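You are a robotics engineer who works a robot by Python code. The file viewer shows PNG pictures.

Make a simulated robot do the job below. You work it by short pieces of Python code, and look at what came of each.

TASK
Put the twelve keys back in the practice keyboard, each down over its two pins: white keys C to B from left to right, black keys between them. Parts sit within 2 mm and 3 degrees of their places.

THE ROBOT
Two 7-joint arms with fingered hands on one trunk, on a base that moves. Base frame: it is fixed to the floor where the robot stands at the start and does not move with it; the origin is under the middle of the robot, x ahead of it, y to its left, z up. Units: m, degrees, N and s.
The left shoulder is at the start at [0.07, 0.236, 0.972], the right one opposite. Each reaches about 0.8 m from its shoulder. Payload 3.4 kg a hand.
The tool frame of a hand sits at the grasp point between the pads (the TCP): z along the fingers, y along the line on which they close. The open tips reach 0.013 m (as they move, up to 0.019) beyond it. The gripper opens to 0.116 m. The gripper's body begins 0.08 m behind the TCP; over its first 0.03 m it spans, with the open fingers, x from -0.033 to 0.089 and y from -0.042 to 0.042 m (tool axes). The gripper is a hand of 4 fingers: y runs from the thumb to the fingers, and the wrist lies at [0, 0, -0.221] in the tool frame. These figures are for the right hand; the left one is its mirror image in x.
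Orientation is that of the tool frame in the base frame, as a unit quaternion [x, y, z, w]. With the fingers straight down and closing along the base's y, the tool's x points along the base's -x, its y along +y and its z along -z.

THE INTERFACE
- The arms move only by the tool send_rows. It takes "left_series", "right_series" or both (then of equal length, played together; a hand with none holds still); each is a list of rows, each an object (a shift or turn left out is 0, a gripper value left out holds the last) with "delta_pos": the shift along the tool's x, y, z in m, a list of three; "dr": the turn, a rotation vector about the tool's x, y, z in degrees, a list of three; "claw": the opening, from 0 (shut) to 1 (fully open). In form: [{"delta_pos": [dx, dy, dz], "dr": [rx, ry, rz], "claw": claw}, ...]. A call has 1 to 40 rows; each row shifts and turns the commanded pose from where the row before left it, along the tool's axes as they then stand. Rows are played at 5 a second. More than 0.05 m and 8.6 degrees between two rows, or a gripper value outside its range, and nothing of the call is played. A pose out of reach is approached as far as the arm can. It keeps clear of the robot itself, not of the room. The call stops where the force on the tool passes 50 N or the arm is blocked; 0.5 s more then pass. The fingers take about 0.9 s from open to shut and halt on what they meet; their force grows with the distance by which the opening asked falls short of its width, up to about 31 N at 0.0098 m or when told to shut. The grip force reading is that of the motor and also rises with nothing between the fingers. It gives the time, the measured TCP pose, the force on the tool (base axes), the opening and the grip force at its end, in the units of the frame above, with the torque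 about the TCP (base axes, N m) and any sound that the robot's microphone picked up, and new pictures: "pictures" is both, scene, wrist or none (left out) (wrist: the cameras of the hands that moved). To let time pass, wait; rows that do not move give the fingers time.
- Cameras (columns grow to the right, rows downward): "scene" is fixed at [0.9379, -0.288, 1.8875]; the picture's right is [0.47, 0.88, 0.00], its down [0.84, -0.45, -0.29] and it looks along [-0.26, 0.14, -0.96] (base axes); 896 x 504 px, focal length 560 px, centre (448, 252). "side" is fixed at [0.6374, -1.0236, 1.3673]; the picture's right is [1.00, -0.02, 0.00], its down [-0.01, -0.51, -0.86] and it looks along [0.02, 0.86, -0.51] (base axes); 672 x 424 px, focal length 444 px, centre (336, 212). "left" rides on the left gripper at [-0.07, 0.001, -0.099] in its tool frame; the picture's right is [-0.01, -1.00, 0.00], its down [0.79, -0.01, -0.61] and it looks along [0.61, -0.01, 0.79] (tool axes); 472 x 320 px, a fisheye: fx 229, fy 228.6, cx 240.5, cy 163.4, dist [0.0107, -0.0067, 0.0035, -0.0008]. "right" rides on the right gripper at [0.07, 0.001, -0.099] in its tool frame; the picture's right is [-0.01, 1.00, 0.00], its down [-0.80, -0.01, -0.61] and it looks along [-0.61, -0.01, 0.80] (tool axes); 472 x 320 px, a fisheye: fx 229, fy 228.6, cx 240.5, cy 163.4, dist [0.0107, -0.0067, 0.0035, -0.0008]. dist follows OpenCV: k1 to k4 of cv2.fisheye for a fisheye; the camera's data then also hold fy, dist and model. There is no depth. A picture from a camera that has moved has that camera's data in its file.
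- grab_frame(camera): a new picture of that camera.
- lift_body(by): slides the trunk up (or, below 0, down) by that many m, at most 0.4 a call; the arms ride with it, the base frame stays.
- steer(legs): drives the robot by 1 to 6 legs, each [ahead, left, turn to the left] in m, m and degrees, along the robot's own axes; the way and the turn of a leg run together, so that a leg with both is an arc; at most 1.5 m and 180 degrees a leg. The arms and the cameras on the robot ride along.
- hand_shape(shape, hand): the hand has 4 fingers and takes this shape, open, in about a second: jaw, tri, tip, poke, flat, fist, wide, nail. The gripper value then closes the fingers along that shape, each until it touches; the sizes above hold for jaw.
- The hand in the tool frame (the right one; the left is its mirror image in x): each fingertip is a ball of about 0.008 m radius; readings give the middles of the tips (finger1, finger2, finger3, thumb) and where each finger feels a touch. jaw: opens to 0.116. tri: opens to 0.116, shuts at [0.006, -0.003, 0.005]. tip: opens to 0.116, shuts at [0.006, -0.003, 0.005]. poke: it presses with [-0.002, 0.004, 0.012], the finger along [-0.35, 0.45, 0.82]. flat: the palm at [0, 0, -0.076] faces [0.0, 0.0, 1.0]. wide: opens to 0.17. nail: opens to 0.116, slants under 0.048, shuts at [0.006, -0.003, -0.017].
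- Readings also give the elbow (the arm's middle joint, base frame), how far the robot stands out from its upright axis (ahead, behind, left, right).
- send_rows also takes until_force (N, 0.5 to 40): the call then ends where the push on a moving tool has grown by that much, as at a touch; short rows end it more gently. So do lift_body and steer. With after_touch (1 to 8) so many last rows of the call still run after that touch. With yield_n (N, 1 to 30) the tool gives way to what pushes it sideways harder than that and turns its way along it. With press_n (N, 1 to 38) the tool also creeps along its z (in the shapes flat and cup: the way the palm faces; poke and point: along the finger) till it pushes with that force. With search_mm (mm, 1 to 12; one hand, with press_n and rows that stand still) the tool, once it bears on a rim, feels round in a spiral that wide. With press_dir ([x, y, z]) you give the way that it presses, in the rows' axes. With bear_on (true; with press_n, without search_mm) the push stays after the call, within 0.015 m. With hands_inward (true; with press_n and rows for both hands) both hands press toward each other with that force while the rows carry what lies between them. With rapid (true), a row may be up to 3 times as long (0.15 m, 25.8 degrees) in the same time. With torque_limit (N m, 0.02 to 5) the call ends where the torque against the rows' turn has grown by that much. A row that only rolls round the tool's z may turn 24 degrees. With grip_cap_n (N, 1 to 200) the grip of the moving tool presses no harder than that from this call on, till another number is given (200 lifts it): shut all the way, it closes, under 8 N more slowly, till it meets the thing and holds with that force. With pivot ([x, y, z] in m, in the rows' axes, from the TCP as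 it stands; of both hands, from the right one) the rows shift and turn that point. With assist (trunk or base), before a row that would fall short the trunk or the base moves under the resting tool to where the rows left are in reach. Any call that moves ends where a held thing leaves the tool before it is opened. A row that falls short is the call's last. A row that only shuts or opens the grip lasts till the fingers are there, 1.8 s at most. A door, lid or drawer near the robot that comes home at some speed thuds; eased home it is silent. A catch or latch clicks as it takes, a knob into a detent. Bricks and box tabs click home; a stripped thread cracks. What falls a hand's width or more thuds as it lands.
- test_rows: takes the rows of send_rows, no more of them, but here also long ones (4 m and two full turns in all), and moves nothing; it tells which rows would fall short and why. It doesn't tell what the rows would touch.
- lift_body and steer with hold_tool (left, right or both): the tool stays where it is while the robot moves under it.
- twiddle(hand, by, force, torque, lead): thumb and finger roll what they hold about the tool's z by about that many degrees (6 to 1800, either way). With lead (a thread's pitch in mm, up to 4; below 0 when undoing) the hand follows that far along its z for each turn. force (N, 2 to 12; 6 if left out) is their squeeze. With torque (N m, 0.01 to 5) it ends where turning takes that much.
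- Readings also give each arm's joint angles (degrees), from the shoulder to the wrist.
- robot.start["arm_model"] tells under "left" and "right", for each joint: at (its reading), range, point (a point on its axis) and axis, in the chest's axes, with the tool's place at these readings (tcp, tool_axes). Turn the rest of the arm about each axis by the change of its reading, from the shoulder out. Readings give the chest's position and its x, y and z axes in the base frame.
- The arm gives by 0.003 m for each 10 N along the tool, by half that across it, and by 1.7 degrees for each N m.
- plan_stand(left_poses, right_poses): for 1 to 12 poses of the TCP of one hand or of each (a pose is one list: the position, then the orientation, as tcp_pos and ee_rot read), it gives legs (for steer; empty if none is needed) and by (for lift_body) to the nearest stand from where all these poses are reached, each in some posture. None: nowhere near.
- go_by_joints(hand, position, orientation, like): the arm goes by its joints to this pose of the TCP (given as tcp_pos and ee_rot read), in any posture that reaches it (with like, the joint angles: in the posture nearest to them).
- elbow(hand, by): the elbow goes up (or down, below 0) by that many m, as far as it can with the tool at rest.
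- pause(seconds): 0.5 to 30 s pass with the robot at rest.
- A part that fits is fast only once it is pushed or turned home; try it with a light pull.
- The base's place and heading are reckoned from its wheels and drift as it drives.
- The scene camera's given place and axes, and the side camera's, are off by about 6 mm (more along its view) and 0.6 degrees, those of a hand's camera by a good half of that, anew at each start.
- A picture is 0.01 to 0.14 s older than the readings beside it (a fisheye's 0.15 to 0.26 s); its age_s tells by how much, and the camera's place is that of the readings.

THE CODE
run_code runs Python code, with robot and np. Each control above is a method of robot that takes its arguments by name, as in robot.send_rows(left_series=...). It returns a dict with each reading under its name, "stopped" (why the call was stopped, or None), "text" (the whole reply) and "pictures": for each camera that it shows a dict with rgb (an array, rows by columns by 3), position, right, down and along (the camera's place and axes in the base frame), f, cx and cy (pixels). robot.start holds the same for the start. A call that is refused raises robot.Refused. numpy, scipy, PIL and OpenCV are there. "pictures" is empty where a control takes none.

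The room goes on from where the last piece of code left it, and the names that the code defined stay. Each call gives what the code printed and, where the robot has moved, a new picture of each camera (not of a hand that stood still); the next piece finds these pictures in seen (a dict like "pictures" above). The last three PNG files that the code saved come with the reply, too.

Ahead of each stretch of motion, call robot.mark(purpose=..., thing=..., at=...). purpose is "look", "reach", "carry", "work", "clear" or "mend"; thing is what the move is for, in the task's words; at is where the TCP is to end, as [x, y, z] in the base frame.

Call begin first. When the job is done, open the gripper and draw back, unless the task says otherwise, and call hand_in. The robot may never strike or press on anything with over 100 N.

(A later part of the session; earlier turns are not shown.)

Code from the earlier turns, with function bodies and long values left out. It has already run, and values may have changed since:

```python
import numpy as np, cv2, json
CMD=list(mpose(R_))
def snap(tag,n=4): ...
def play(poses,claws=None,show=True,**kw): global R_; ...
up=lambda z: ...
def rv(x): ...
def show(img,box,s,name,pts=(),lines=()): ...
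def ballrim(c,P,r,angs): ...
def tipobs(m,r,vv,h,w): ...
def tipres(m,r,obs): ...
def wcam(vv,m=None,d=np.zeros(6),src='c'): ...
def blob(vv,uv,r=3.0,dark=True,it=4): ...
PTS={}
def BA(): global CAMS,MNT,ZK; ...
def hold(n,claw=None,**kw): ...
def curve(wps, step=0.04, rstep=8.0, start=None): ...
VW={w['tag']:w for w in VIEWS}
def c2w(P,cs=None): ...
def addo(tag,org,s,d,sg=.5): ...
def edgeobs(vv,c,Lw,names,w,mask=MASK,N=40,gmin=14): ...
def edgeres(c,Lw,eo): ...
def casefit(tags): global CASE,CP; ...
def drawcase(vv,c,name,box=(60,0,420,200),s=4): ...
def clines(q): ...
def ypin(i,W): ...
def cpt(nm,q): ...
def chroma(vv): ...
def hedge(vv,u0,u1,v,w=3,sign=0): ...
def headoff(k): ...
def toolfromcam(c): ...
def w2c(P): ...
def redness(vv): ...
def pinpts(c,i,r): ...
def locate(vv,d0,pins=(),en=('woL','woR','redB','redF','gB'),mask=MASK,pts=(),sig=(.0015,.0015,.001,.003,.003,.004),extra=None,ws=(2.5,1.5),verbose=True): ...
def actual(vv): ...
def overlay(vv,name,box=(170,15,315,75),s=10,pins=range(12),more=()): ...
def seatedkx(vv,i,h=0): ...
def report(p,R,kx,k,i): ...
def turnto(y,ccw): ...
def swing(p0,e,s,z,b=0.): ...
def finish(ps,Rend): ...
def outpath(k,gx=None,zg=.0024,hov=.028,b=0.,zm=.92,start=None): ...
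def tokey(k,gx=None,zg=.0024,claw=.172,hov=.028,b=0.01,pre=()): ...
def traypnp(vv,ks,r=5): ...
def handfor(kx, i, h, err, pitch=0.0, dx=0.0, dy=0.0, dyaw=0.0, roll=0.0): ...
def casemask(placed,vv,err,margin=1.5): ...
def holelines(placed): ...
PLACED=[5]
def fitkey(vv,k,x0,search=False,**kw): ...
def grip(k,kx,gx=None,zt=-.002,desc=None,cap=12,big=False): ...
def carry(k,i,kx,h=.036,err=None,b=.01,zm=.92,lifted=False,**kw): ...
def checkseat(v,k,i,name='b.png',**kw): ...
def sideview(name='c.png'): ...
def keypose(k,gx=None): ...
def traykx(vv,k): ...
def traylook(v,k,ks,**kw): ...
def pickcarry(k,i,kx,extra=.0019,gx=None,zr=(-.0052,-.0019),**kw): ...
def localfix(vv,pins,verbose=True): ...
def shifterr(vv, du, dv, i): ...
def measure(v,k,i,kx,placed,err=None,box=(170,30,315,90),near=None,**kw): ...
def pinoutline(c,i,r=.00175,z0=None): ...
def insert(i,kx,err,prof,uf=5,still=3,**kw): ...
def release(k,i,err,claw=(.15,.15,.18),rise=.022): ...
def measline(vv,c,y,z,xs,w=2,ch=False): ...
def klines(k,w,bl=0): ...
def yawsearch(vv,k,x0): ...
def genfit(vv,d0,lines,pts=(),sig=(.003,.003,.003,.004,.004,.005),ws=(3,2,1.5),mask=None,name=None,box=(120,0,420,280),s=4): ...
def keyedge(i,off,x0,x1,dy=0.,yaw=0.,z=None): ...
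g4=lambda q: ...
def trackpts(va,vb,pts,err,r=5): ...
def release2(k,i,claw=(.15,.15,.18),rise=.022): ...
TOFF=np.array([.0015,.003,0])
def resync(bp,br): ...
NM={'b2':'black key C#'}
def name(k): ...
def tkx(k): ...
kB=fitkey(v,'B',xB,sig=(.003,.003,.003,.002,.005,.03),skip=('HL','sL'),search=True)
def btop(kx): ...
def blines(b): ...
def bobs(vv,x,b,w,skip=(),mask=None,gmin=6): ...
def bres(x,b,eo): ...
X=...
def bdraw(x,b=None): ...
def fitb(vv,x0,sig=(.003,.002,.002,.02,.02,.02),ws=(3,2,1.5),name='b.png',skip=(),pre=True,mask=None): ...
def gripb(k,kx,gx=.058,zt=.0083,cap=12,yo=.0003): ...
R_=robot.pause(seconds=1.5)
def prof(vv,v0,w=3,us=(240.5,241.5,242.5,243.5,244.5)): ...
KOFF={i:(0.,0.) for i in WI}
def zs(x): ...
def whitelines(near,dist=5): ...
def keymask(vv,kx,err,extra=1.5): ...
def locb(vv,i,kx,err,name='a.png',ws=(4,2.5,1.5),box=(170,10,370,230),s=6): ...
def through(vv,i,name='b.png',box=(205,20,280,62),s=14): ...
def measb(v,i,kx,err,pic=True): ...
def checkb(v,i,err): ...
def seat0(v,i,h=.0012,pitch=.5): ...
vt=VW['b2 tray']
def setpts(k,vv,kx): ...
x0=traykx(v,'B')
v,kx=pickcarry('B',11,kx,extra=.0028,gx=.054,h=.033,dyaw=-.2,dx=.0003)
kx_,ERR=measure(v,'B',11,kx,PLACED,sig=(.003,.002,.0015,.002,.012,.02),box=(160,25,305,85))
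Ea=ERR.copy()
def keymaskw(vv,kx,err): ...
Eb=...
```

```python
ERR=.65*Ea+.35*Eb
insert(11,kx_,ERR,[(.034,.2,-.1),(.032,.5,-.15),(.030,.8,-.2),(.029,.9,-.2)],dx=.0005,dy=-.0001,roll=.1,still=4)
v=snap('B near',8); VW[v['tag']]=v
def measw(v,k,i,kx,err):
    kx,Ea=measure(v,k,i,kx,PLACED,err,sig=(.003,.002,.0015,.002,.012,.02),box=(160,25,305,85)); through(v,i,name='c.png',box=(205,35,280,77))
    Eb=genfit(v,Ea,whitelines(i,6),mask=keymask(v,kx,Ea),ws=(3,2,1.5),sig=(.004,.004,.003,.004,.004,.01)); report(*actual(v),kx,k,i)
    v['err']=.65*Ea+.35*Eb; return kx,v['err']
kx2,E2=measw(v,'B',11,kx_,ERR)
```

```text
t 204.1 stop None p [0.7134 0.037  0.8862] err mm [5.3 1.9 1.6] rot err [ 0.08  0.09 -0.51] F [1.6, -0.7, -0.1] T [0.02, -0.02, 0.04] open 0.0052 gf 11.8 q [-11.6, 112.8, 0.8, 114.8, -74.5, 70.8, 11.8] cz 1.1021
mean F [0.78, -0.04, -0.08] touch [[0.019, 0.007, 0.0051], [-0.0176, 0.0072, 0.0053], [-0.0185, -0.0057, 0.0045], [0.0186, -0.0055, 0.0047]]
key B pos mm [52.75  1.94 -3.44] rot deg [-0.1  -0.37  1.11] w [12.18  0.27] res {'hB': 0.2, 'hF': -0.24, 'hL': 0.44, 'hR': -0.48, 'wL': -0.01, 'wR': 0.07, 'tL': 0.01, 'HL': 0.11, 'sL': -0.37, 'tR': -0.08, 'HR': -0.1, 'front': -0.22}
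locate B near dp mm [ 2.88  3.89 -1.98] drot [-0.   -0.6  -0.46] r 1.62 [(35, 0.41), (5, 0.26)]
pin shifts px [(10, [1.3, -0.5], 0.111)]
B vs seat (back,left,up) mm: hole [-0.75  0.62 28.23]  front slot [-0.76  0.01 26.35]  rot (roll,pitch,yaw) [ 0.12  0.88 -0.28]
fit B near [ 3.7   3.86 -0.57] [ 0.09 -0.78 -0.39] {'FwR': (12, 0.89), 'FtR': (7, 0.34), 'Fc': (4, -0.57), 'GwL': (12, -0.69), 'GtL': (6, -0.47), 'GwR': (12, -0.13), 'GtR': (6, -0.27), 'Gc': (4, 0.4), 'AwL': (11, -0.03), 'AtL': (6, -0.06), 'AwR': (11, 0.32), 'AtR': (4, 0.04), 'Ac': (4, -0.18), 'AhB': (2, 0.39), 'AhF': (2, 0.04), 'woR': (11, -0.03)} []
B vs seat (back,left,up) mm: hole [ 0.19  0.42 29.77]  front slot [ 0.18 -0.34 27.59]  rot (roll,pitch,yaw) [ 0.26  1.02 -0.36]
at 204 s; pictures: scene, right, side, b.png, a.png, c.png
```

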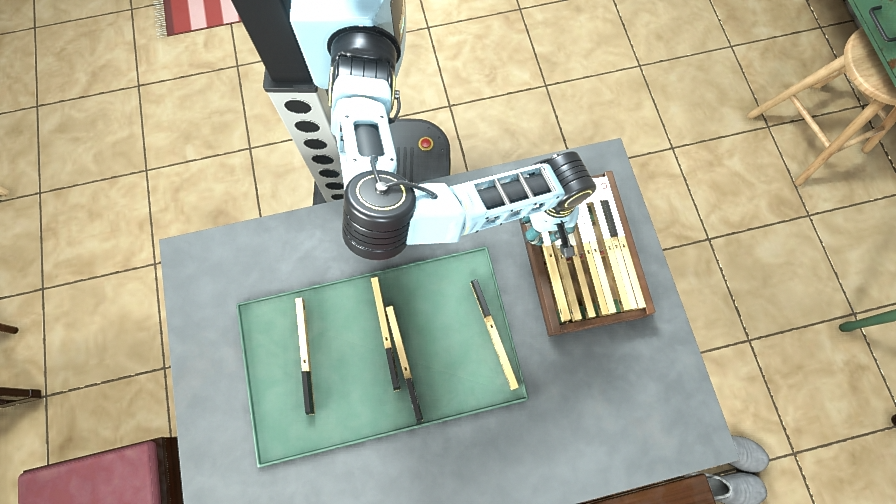

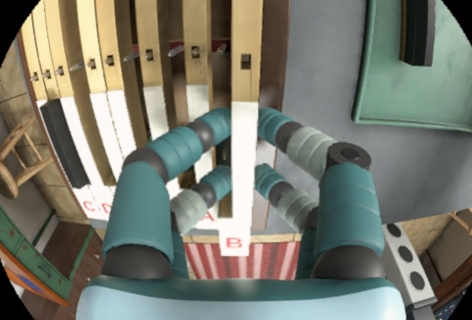

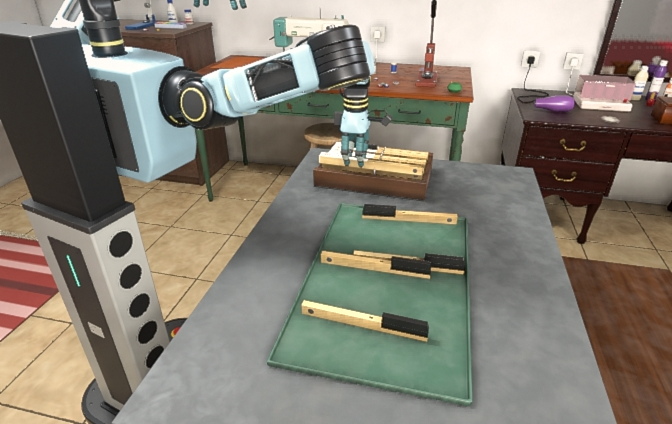

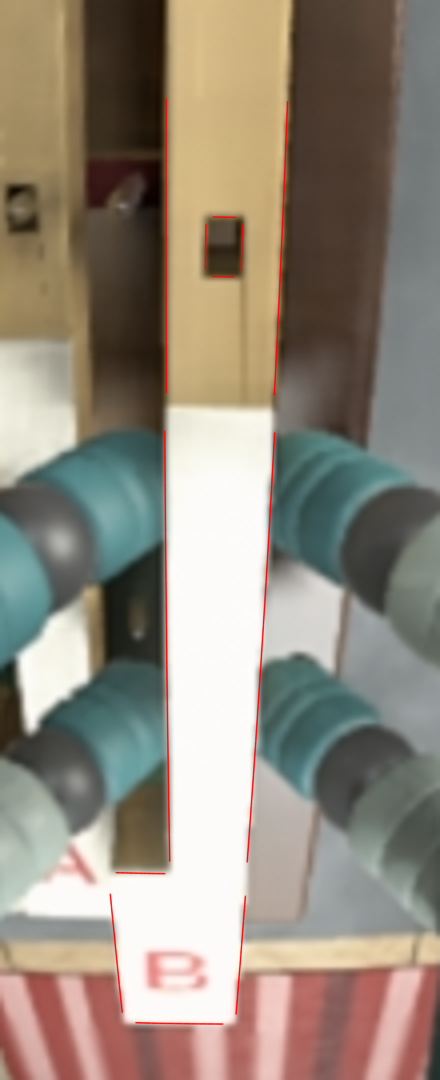

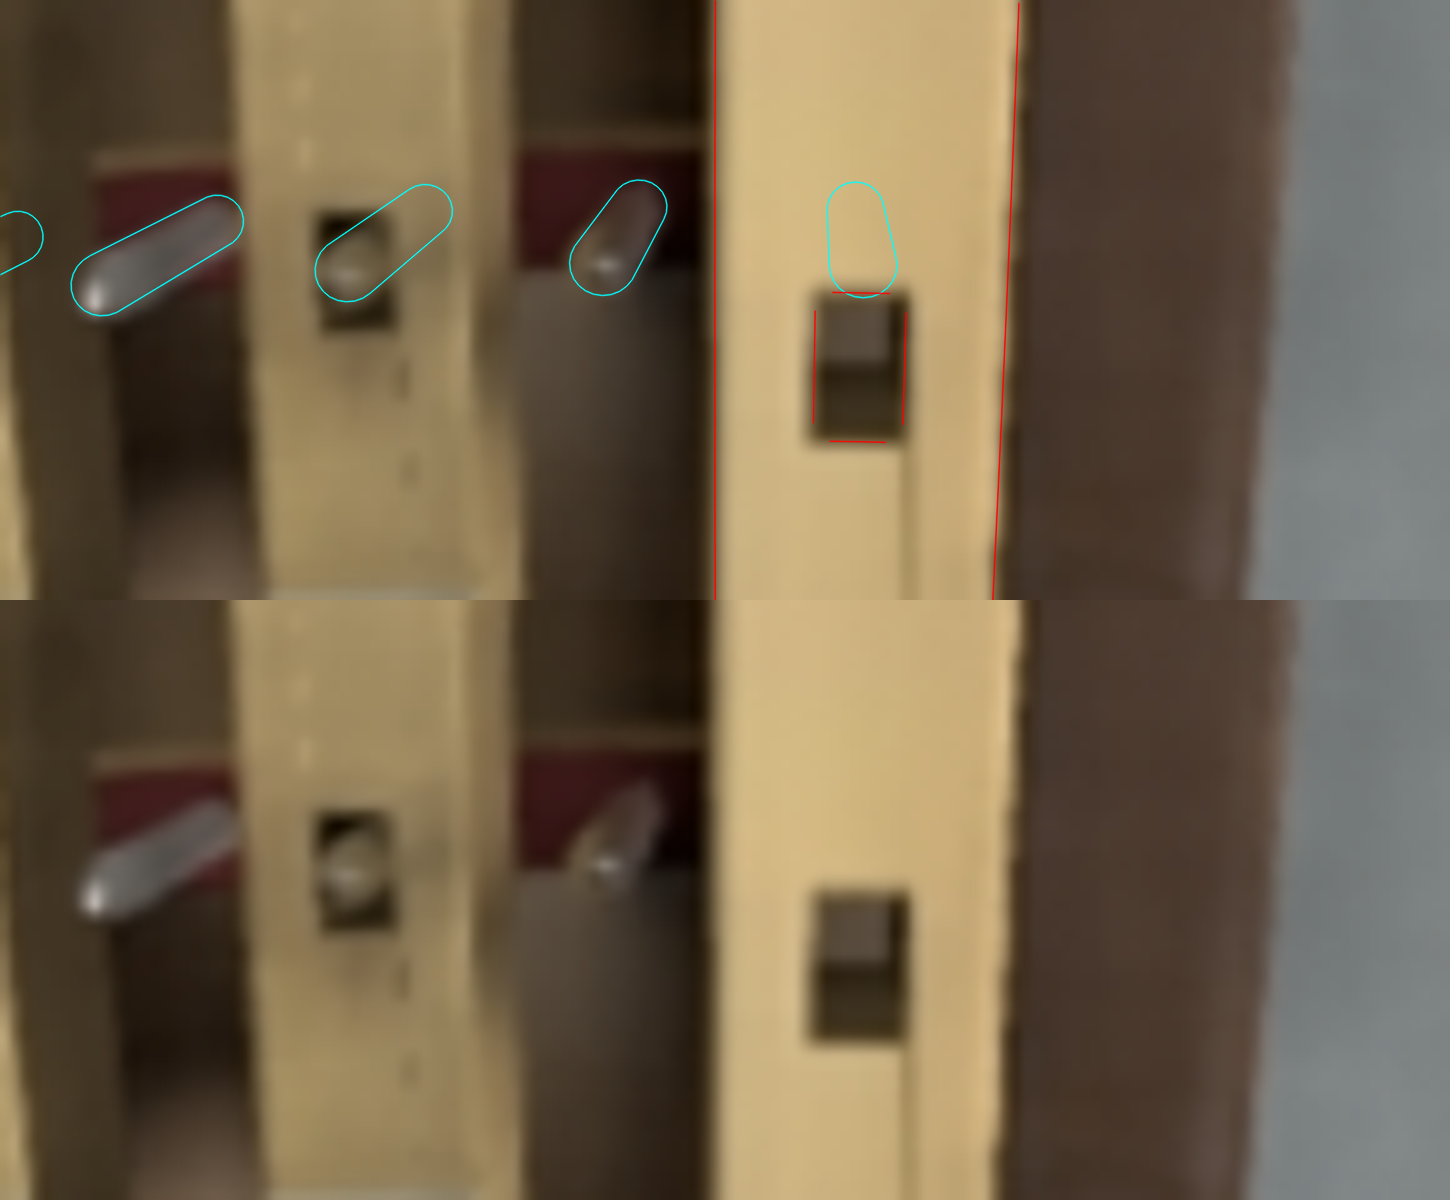

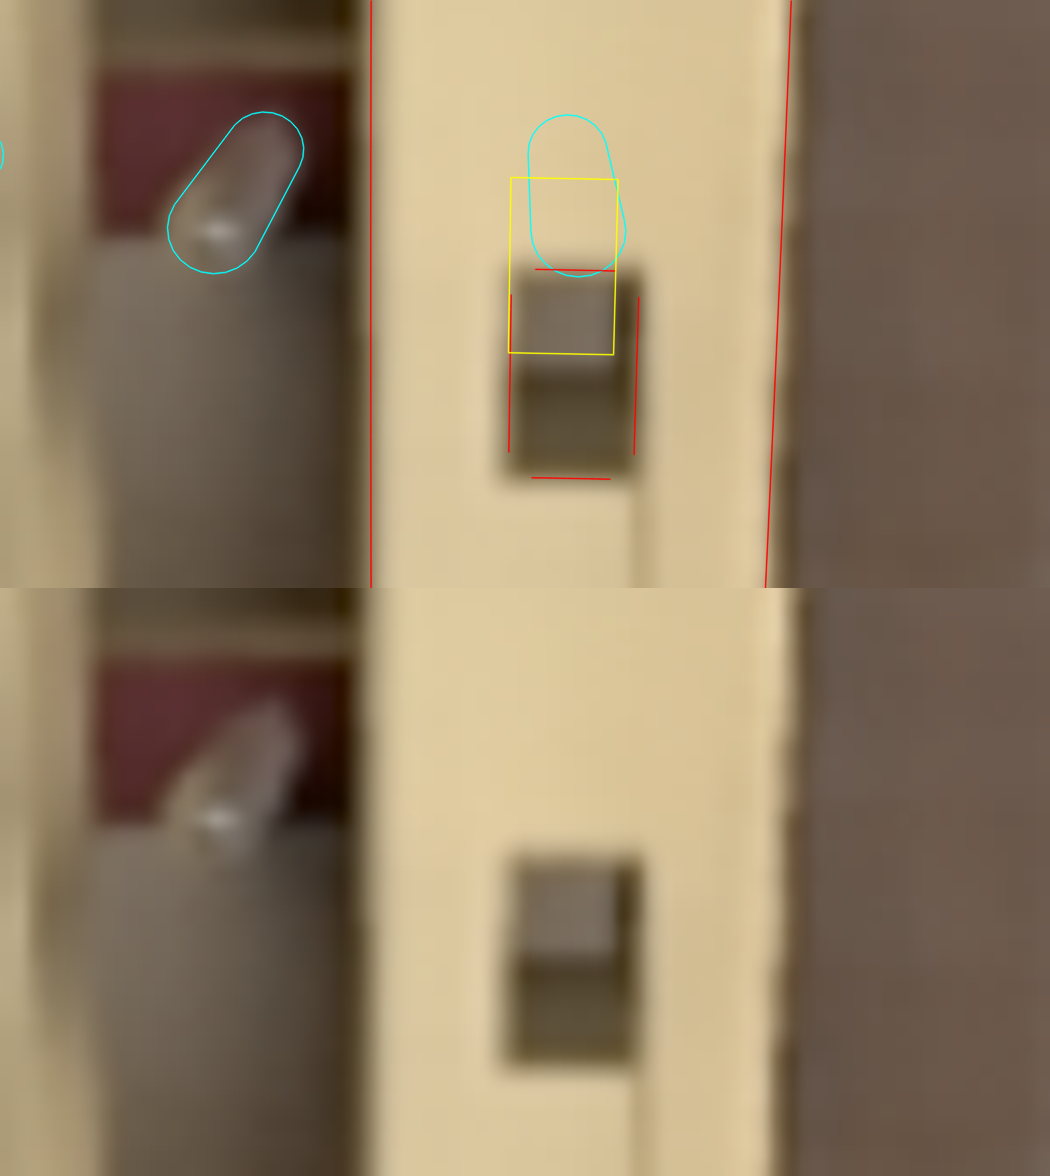

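```python
report(*actual(v),kx2,'B',11)
ps=[handfor(kx2,11,h,E2,pitch=pt,dyaw=yw,dx=dx,dy=dy,roll=.15) for h,pt,yw,dx,dy in [(.028,.95,-.3,.0001,.0003),(.0265,1.,-.3,.0002,.0002),(.0245,1.1,-.3,.0002,.0002),(.0225,1.4,-.28,.0002,.0001),(.0205,2,-.2,.0002,0),(.0185,2.6,-.12,.0002,0),(.0172,3,-.1,.0002,0),(.0166,3.2,-.1,.0002,0)]]
play(ps+[ps[-1]]*4,until_force=5); print(R_.get('right_mean force'),R_.get('right_touch'))
v=snap('B in',8); VW[v['tag']]=v; kx3,E3=measw(v,'B',11,kx2,E2)
```

```text
B vs seat (back,left,up) mm: hole [-0.42  0.55 28.77]  front slot [-0.43 -0.12 26.78]  rot (roll,pitch,yaw) [ 0.17  0.93 -0.31]
t 206.7 stop None p [0.7128 0.0385 0.8699] err mm [ 4.2  3.8 -0.5] rot err [-0.02 -0.18 -0.66] F [0.3, -1.2, -0.4] T [0.0, 0.04, -0.03] open 0.0049 gf 12.0 q [-14.9, 114.0, 1.3, 116.2, -77.9, 67.8, 15.1] cz 1.1021
[-0.12, -0.92, -0.8] [[0.0192, 0.008, 0.0055], [-0.0178, 0.0068, 0.0053], [-0.0188, -0.0065, 0.0038], [0.0187, -0.0054, 0.0051]]
key B pos mm [52.93  2.22 -3.92] rot deg [-0.1  -0.29  1.48] w [12.25  0.32] res {'hB': 0.13, 'hF': -0.15, 'hL': 0.34, 'hR': -0.38, 'wL': -0.06, 'wR': 0.05, 'tL': 0.08, 'HL': 0.07, 'sL': -0.03, 'tR': -0.06, 'HR': 0.07, 'front': -0.0}
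locate B in dp mm [ 2.94  4.84 -2.2 ] drot [ 0.06 -0.68 -0.4 ] r 1.69 [(25, 0.38), (5, 0.25)]
pin shifts px [(10, [1.2, -0.4], 0.112)]
B vs seat (back,left,up) mm: hole [ 0.5   0.72 16.38]  front slot [0.72 1.25 9.37]  rot (roll,pitch,yaw) [0.2  3.28 0.24]
fit B in [ 3.44  4.79 -0.88] [ 0.29 -0.89 -0.3 ] {'FwR': (12, 1.0), 'FtR': (6, 0.63), 'Fc': (4, -0.6), 'GwL': (12, -0.73), 'GtL': (5, -0.62), 'GwR': (12, -0.15), 'GtR': (4, -0.6), 'Gc': (4, 0.07), 'AwL': (11, -0.05), 'AtL': (5, 0.06), 'AwR': (11, 0.26), 'AtR': (3, -0.1), 'Ac': (4, 0.32), 'AhB': (2, 0.25), 'AhF': (2, -0.25), 'woR': (11, -0.1)} []
B vs seat (back,left,up) mm: hole [ 1.09  0.56 17.83]  front slot [ 1.32  0.9  10.55]  rot (roll,pitch,yaw) [0.48 3.41 0.14]
at 207 s; pictures: scene, right, side, b.png, a.png, c.png
```

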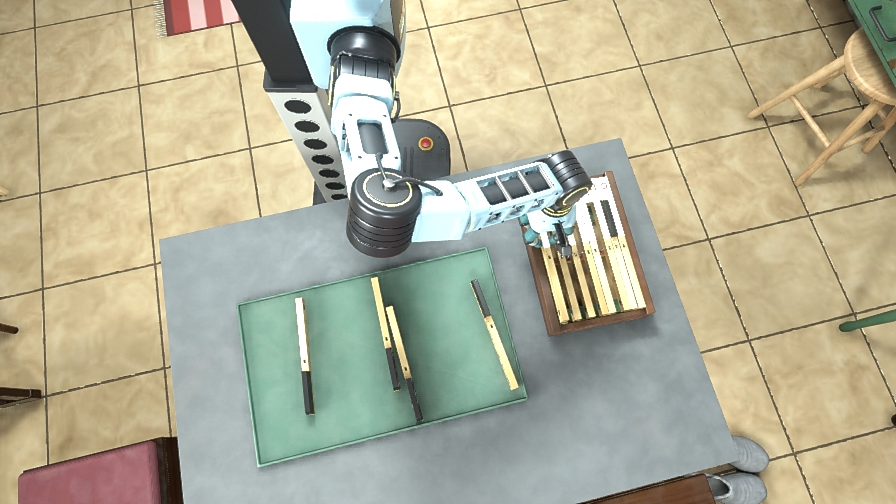

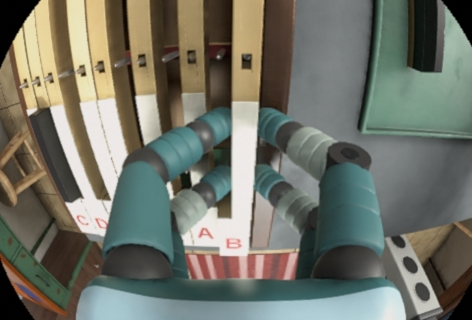

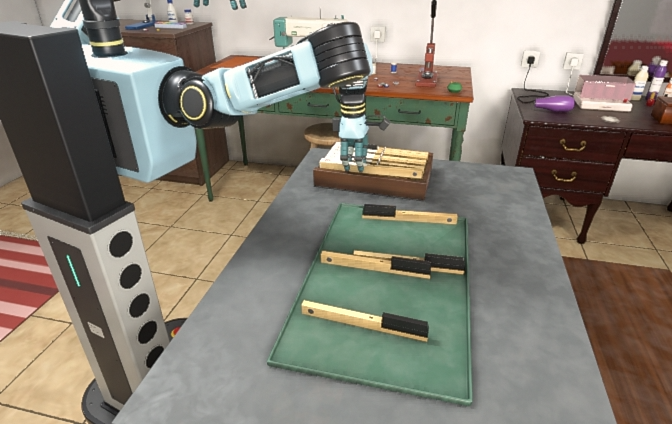

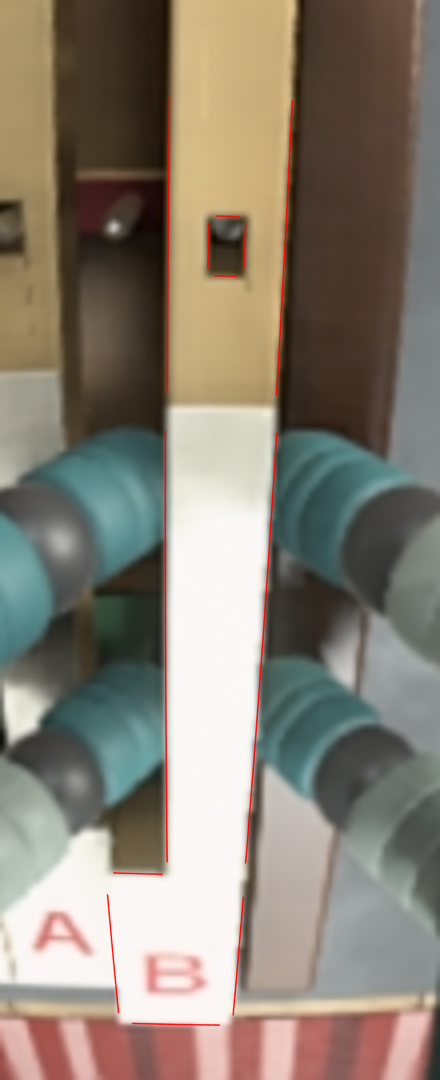

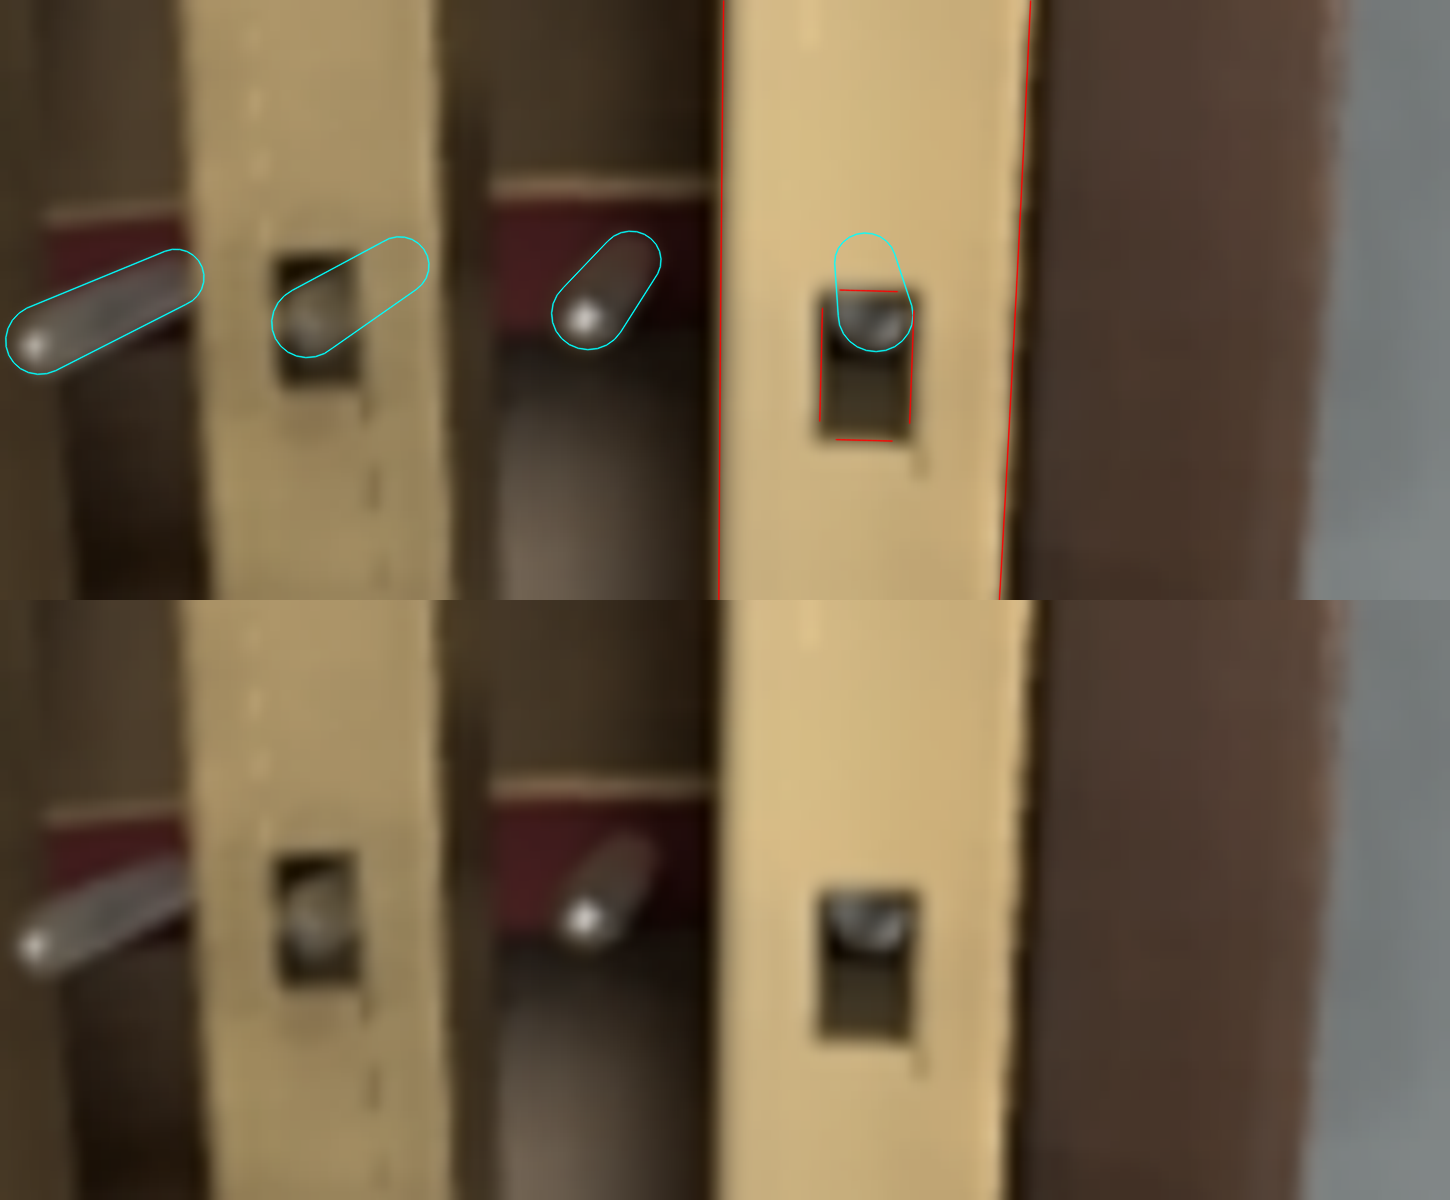

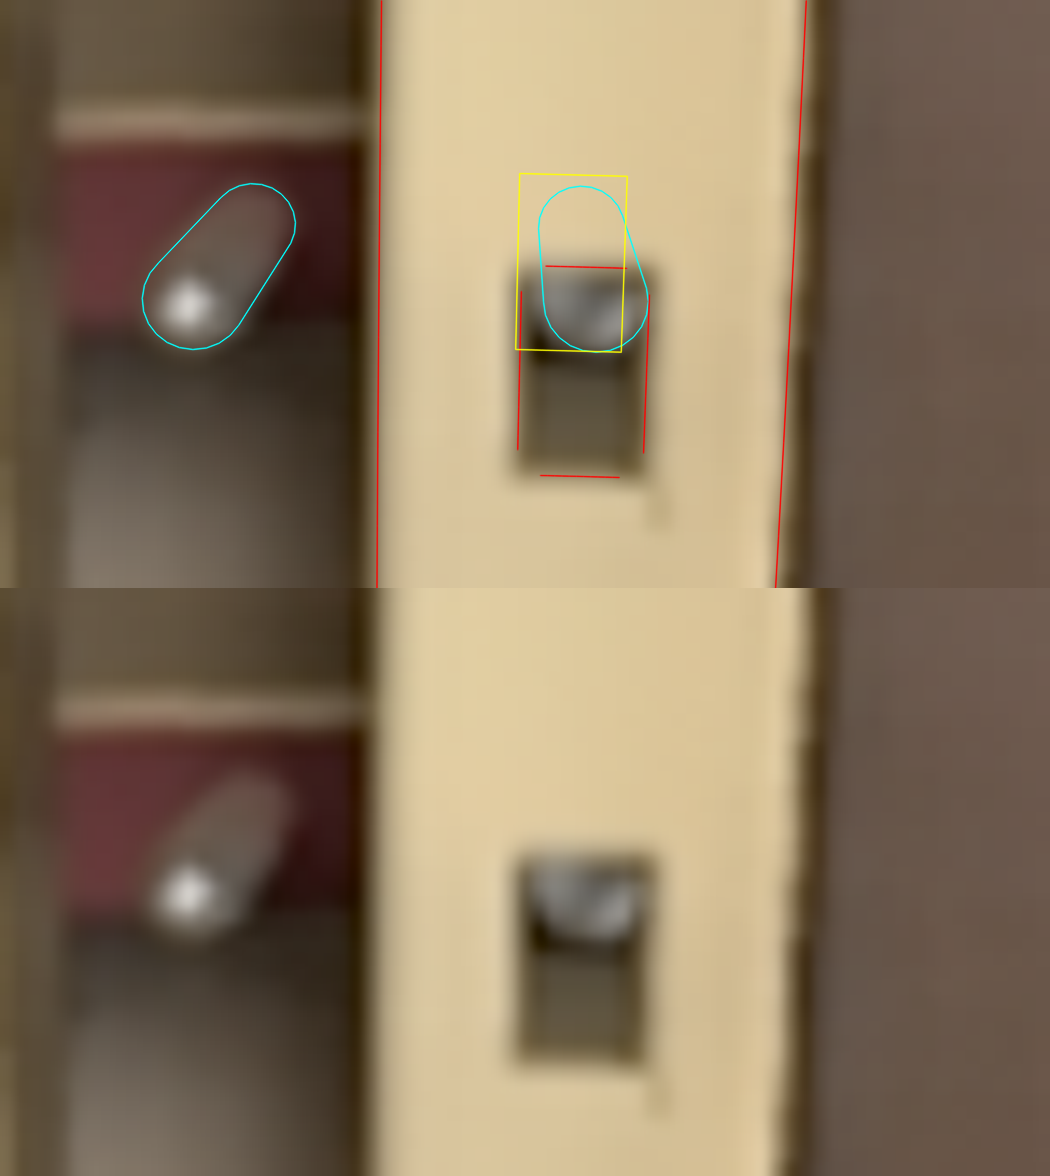

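```python
left=-CMD[1][:,1].copy(); left[2]=0
ps=[(CMD[0]-left*y-up(z),CMD[1].copy()) for y,z in ((.0003,.0003),(.0005,.0006),(.0005,.0006))]
play(ps,until_force=5)
v=release2('B',11,claw=(.125,.125,.16))
PLACED.remove(11); kx=seat0(dict(v,err=E3),11); E4=genfit(v,E3,whitelines(11,6),mask=keymask(v,kx,E3),ws=(3,2,1.5),sig=(.004,.004,.003,.004,.004,.01)); PLACED.append(11)
kx=fitkey(v,'B',seat0(v,11),sig=(.003,.002,.003,.002,.03,.02),pre=False,skip=('HL',)); report(*actual(v),kx,'B',11)
show(v['rgb'],(150,20,310,250),6,'a.png',lines=v['klines']); sideview()
```

```text
t 207.6 stop None p [0.7133 0.037  0.8693] err mm [ 4.9  2.8 -0.5] rot err [ 0.09 -0.2  -0.55] F [0.8, -1.0, -0.1] T [0.03, 0.08, 0.04] open 0.0049 gf 12.2 q [-14.6, 113.8, 0.9, 116.3, -78.0, 67.8, 15.0] cz 1.1021
t 210.3 stop None p [0.7142 0.0367 0.8899] err mm [ 5.8  2.5 -1.9] rot err [-0.02 -0.11 -0.67] F [-0.6, 0.0, -0.2] T [0.02, 0.01, -0.04] open 0.0175 gf 0.2 q [-10.8, 112.5, 0.8, 114.2, -73.6, 71.6, 11.0] cz 1.1021
[] None
fit B rel [ 4.02  5.18 -2.56] [ 0.26 -0.83 -0.21] {'FwR': (12, 0.77), 'FtR': (7, 0.52), 'Fc': (4, -0.15), 'GwL': (12, -0.8), 'GtL': (6, -0.46), 'GwR': (12, -0.17), 'GtR': (6, -0.16), 'Gc': (4, 0.11), 'AwL': (11, -0.09), 'AtL': (6, -0.2), 'AwR': (11, 0.44), 'AtR': (5, 0.05), 'Ac': (4, -0.06), 'AhB': (2, 0.2), 'AhF': (2, -0.06), 'woR': (12, -0.05)} []
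key B pos mm [52.45  2.81 27.69] rot deg [-0.5   0.26  1.02] w [12.5   0.23] res {'hB': 0.12, 'hF': -0.11, 'hL': 0.2, 'hR': 0.57, 'wL': 0.04, 'wR': 0.08, 'tL': 0.03, 'sL': 0.01, 'tR': 0.01, 'HR': -0.07, 'front': -0.01}
B vs seat (back,left,up) mm: hole [0.88 0.22 3.14]  front slot [ 0.87 -0.66  1.03]  rot (roll,pitch,yaw) [ 0.    0.99 -0.41]
at 210 s; pictures: scene, right, side, a.png, c.png
```

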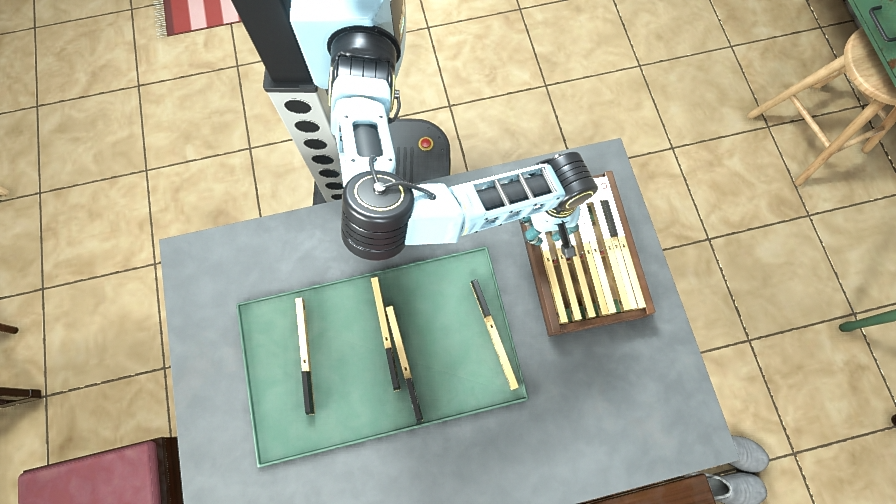

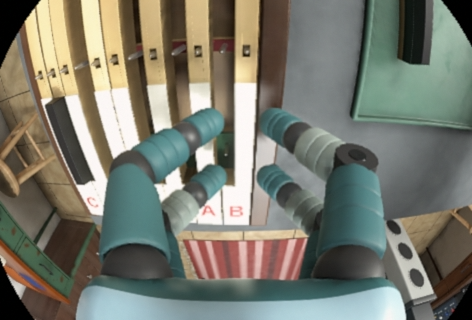

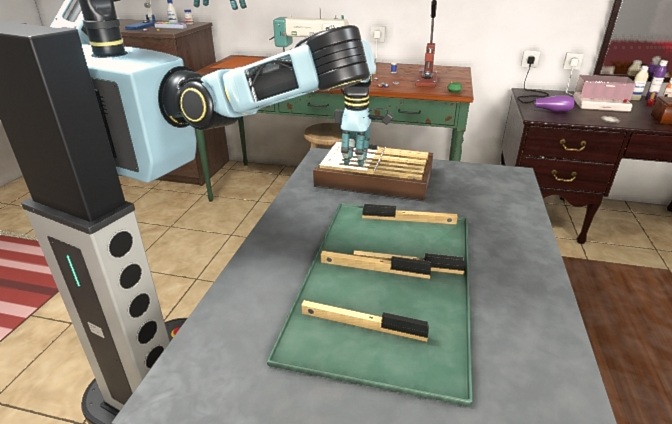

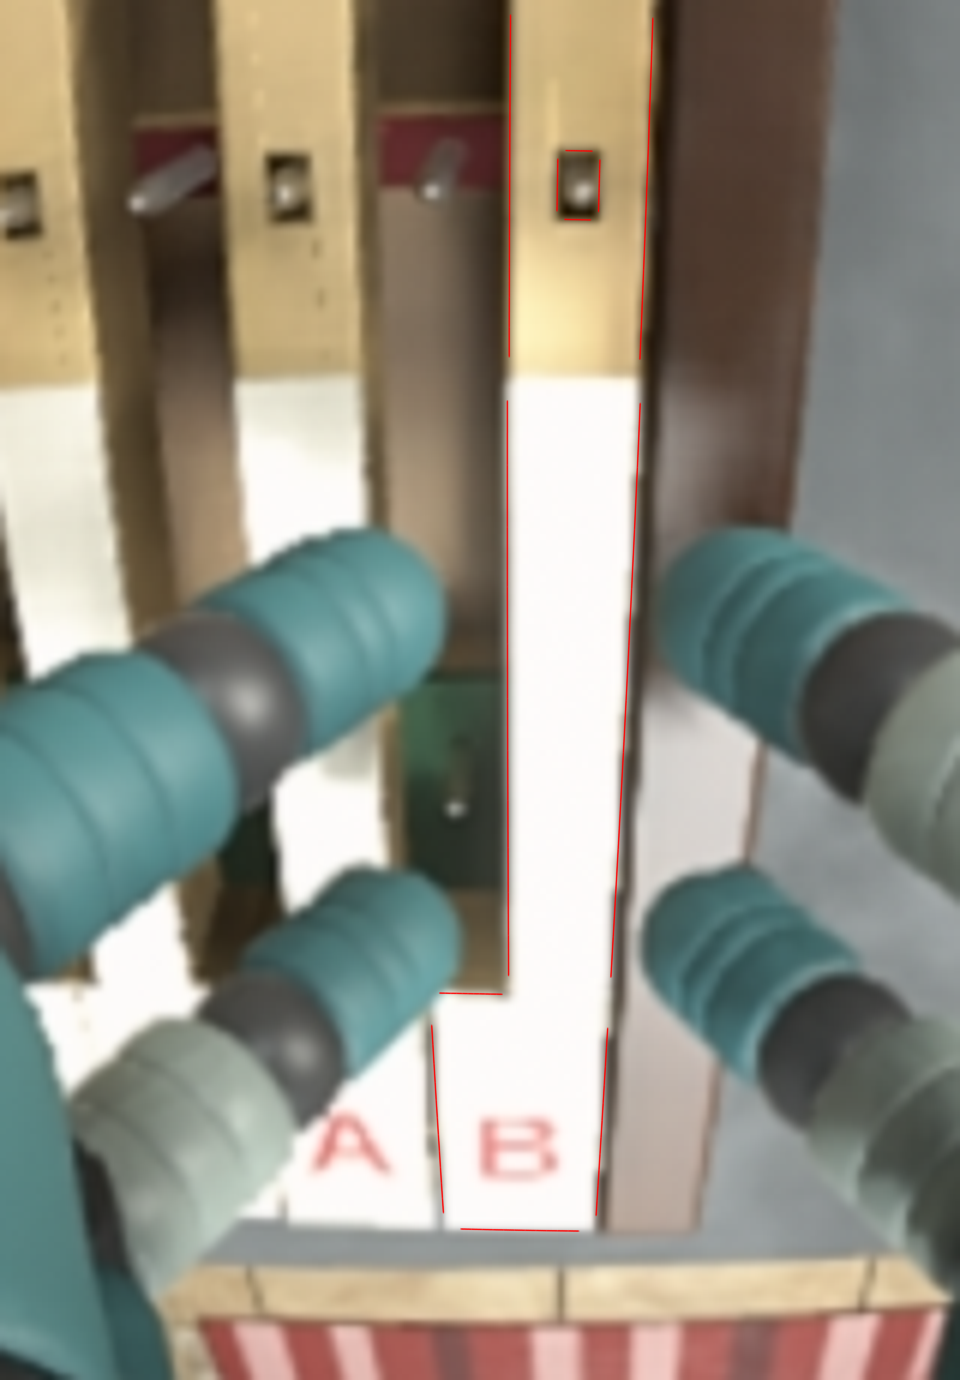

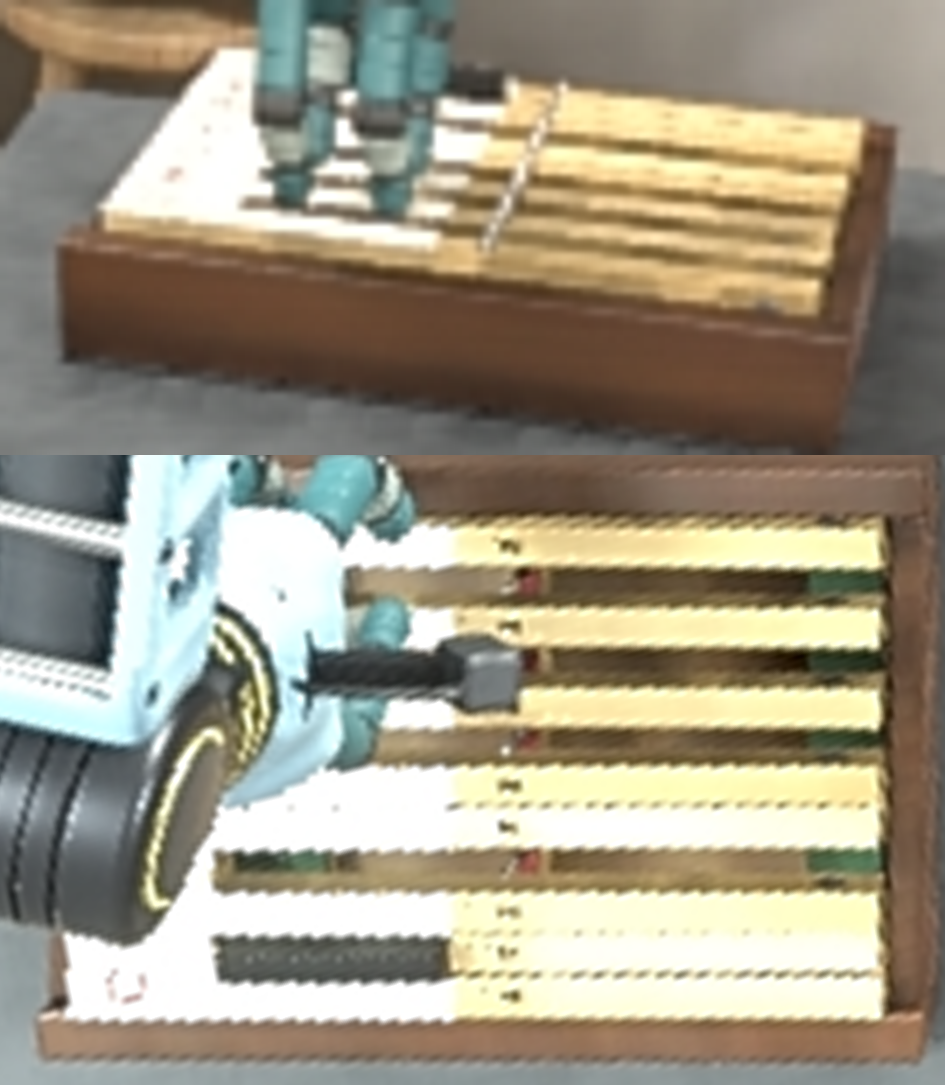

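```python
ERR0=np.r_[.0034,.0039,-.0026,np.radians([-.1,-.52,-.33])]
KOFF[11]=(.0001,-.35); NM.update(b1='black key D#',b4='black key F#',b3='black key G#',b5='black key A#')
def tob(k,gx=.058,claw=.14):
    v=tokey(k,gx=gx,zg=.009,claw=claw,hov=.028)
    x0=traykx(v,k); x0[2]-=.002
    return v,fitb(v,x0,sig=(.003,.002,.002,.002,.004,.02))
v,kb=tob('b1')
```

```text
t 216.4 stop None p [ 0.7544 -0.4938  0.8615] err mm [-1.9  1.8  0.2] rot err [ 0.11 -0.02 -0.44] F [-0.5, 0.4, 0.0] T [0.0, -0.03, 0.01] open 0.0161 gf 0.0 q [37.0, 138.7, -108.3, 82.3, -30.4, 52.8, 84.8] cz 1.1038
black pos mm [55.38 -1.4  34.46] rot deg [ 0.    0.86 -0.48] w 12.54 res {'hB': (5, 0.41), 'hF': (5, 0.02), 'hL': (5, 0.0), 'hR': (5, -0.24), 'wL': (14, -0.04), 'tL': (20, 0.16), 'wR': (14, -0.06), 'tR': (24, -0.1), 'rb': (6, 0.01), 'rt': (6, -0.73), 'ft': (6, 0.06)}
at 216 s; pictures: scene, right, side, b.png
```

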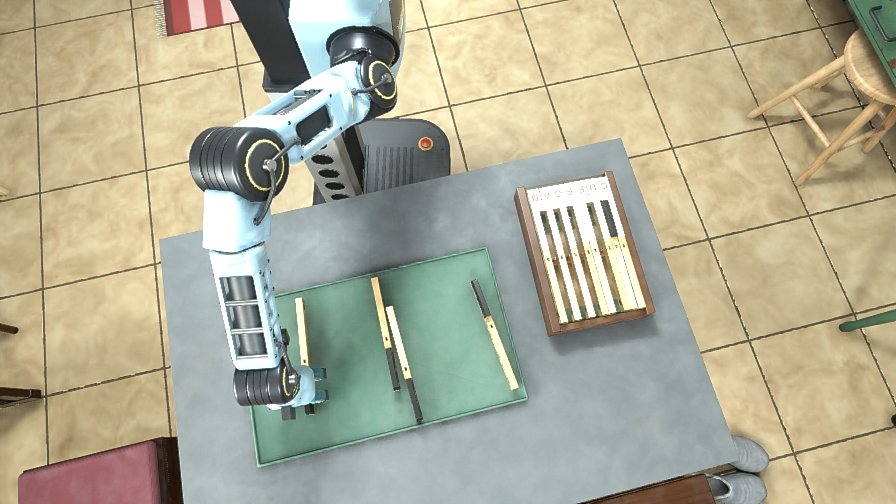

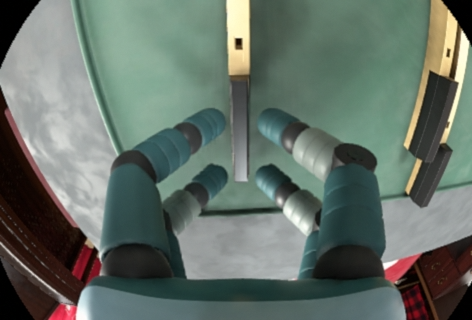

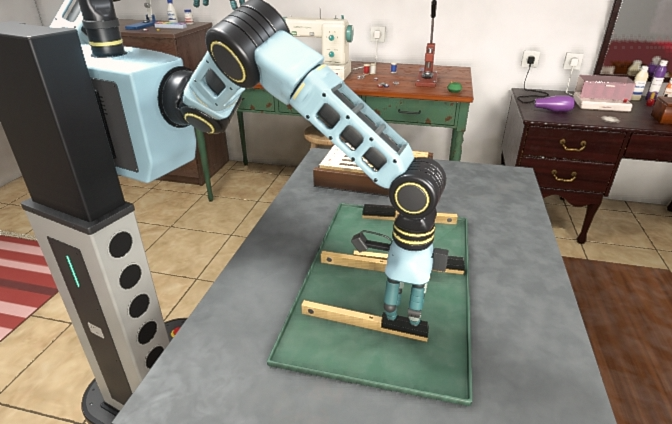

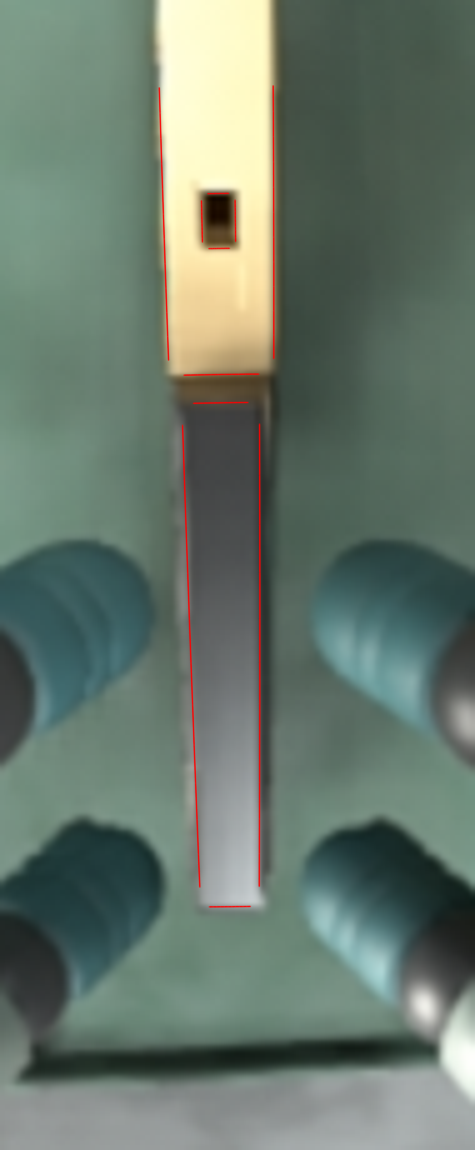

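```python
def pickb(k,i,kb,gx=.060,zt=.0083,h=.033):
    k0=kb.copy(); k0[2]=kb[2]+kb[0]*kb[4]; k0[3:5]=0
    v,kg=gripb(k,k0,gx=gx,zt=zt); zf=kg[2]+kg[0]*kg[4]
    assert .005<zf<.0112 and abs(kg[5])<.035 and all(t is not None for t in R_['right_touch']),('check the grip',zf)
    kg[2]=zf+.0003; kg[3]=0; kg[4]=np.radians(-.3)
    v=carry(k,i,kg,h=h,dx=.0006)
    kx,E=measb(v,i,kg,ERR0); kx[3]=0; return v,kx,E
v,kb1,E=pickb('b1',3,kb)
```

```text
t 219.0 stop None p [ 0.7593 -0.496   0.8334] err mm [-1.   2.3 -0.9] rot err [-0.15 -0.21 -0.56] F [0.7, 0.4, -0.2] T [-0.03, 0.03, 0.0] open 0.0082 gf 12.2 q [39.1, 134.9, -111.2, 80.2, -30.2, 50.2, 84.0] cz 1.1038
[[0.0192, 0.0119, 0.0039], [-0.0191, 0.0117, 0.0033], [-0.0189, -0.0106, 0.0037], [0.0186, -0.0109, 0.0047]] [[0.0191, 0.0063, 0.0049], [-0.0192, 0.0062, 0.0047], [-0.0189, -0.0052, 0.0059], [0.0189, -0.0042, 0.005]]
black pos mm [60.66  0.2   8.22] rot deg [ 0.27  0.16 -0.07] w 12.51 res {'hB': (5, 0.28), 'hF': (5, -0.3), 'hL': (5, 0.26), 'hR': (5, 0.44), 'wL': (14, 0.12), 'tL': (16, -0.16), 'wR': (14, 0.07), 'tR': (24, 0.08), 'rb': (6, -0.0), 'rt': (6, 0.0), 'ft': (6, 0.02)}
t 226.1 stop None p [0.7404 0.1461 0.9015] err mm [ 5.8  6.2 -1.5] rot err [-0.18  0.14 -0.67] F [0.1, -1.3, -0.3] T [0.0, 0.04, -0.01] open 0.0081 gf 11.8 q [-42.9, 133.1, 24.6, 88.7, -56.4, 67.4, 5.5] cz 1.1022
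black pos mm [60.7  -0.06  8.82] rot deg [-0.   -0.27 -0.38] w 12.37 res {'hB': (5, 0.19), 'hF': (5, -0.27), 'hL': (5, 0.57), 'hR': (5, 0.19), 'wL': (14, 0.29), 'tL': (20, -0.13), 'wR': (14, 0.02), 'tR': (20, 0.22), 'rb': (6, 0.03), 'rt': (6, -0.0), 'ft': (6, 0.04)}
fit b1 hover [4.74 4.85 1.92] [-0.06 -0.52 -0.21] {'Cc': (4, 0.35), 'ChB': (1, 0.93), 'Dc': (1, -0.23), 'DhF': (1, -0.62), 'Ec': (2, -0.55), 'EhF': (1, -0.59), 'FwR': (3, -0.02), 'Fc': (4, -0.26), 'GwL': (1, -1.17), 'GwR': (3, 0.3), 'Gc': (3, 0.51), 'woL': (11, -0.03)} []
b1 vs seat (back,left,up) mm: hole [ 1.64  1.72 37.37]  front slot [ 1.64  1.11 37.34]  rot (roll,pitch,yaw) [ 0.03  0.02 -0.44]
at 226 s; pictures: scene, right, side, a.png, b.png
```

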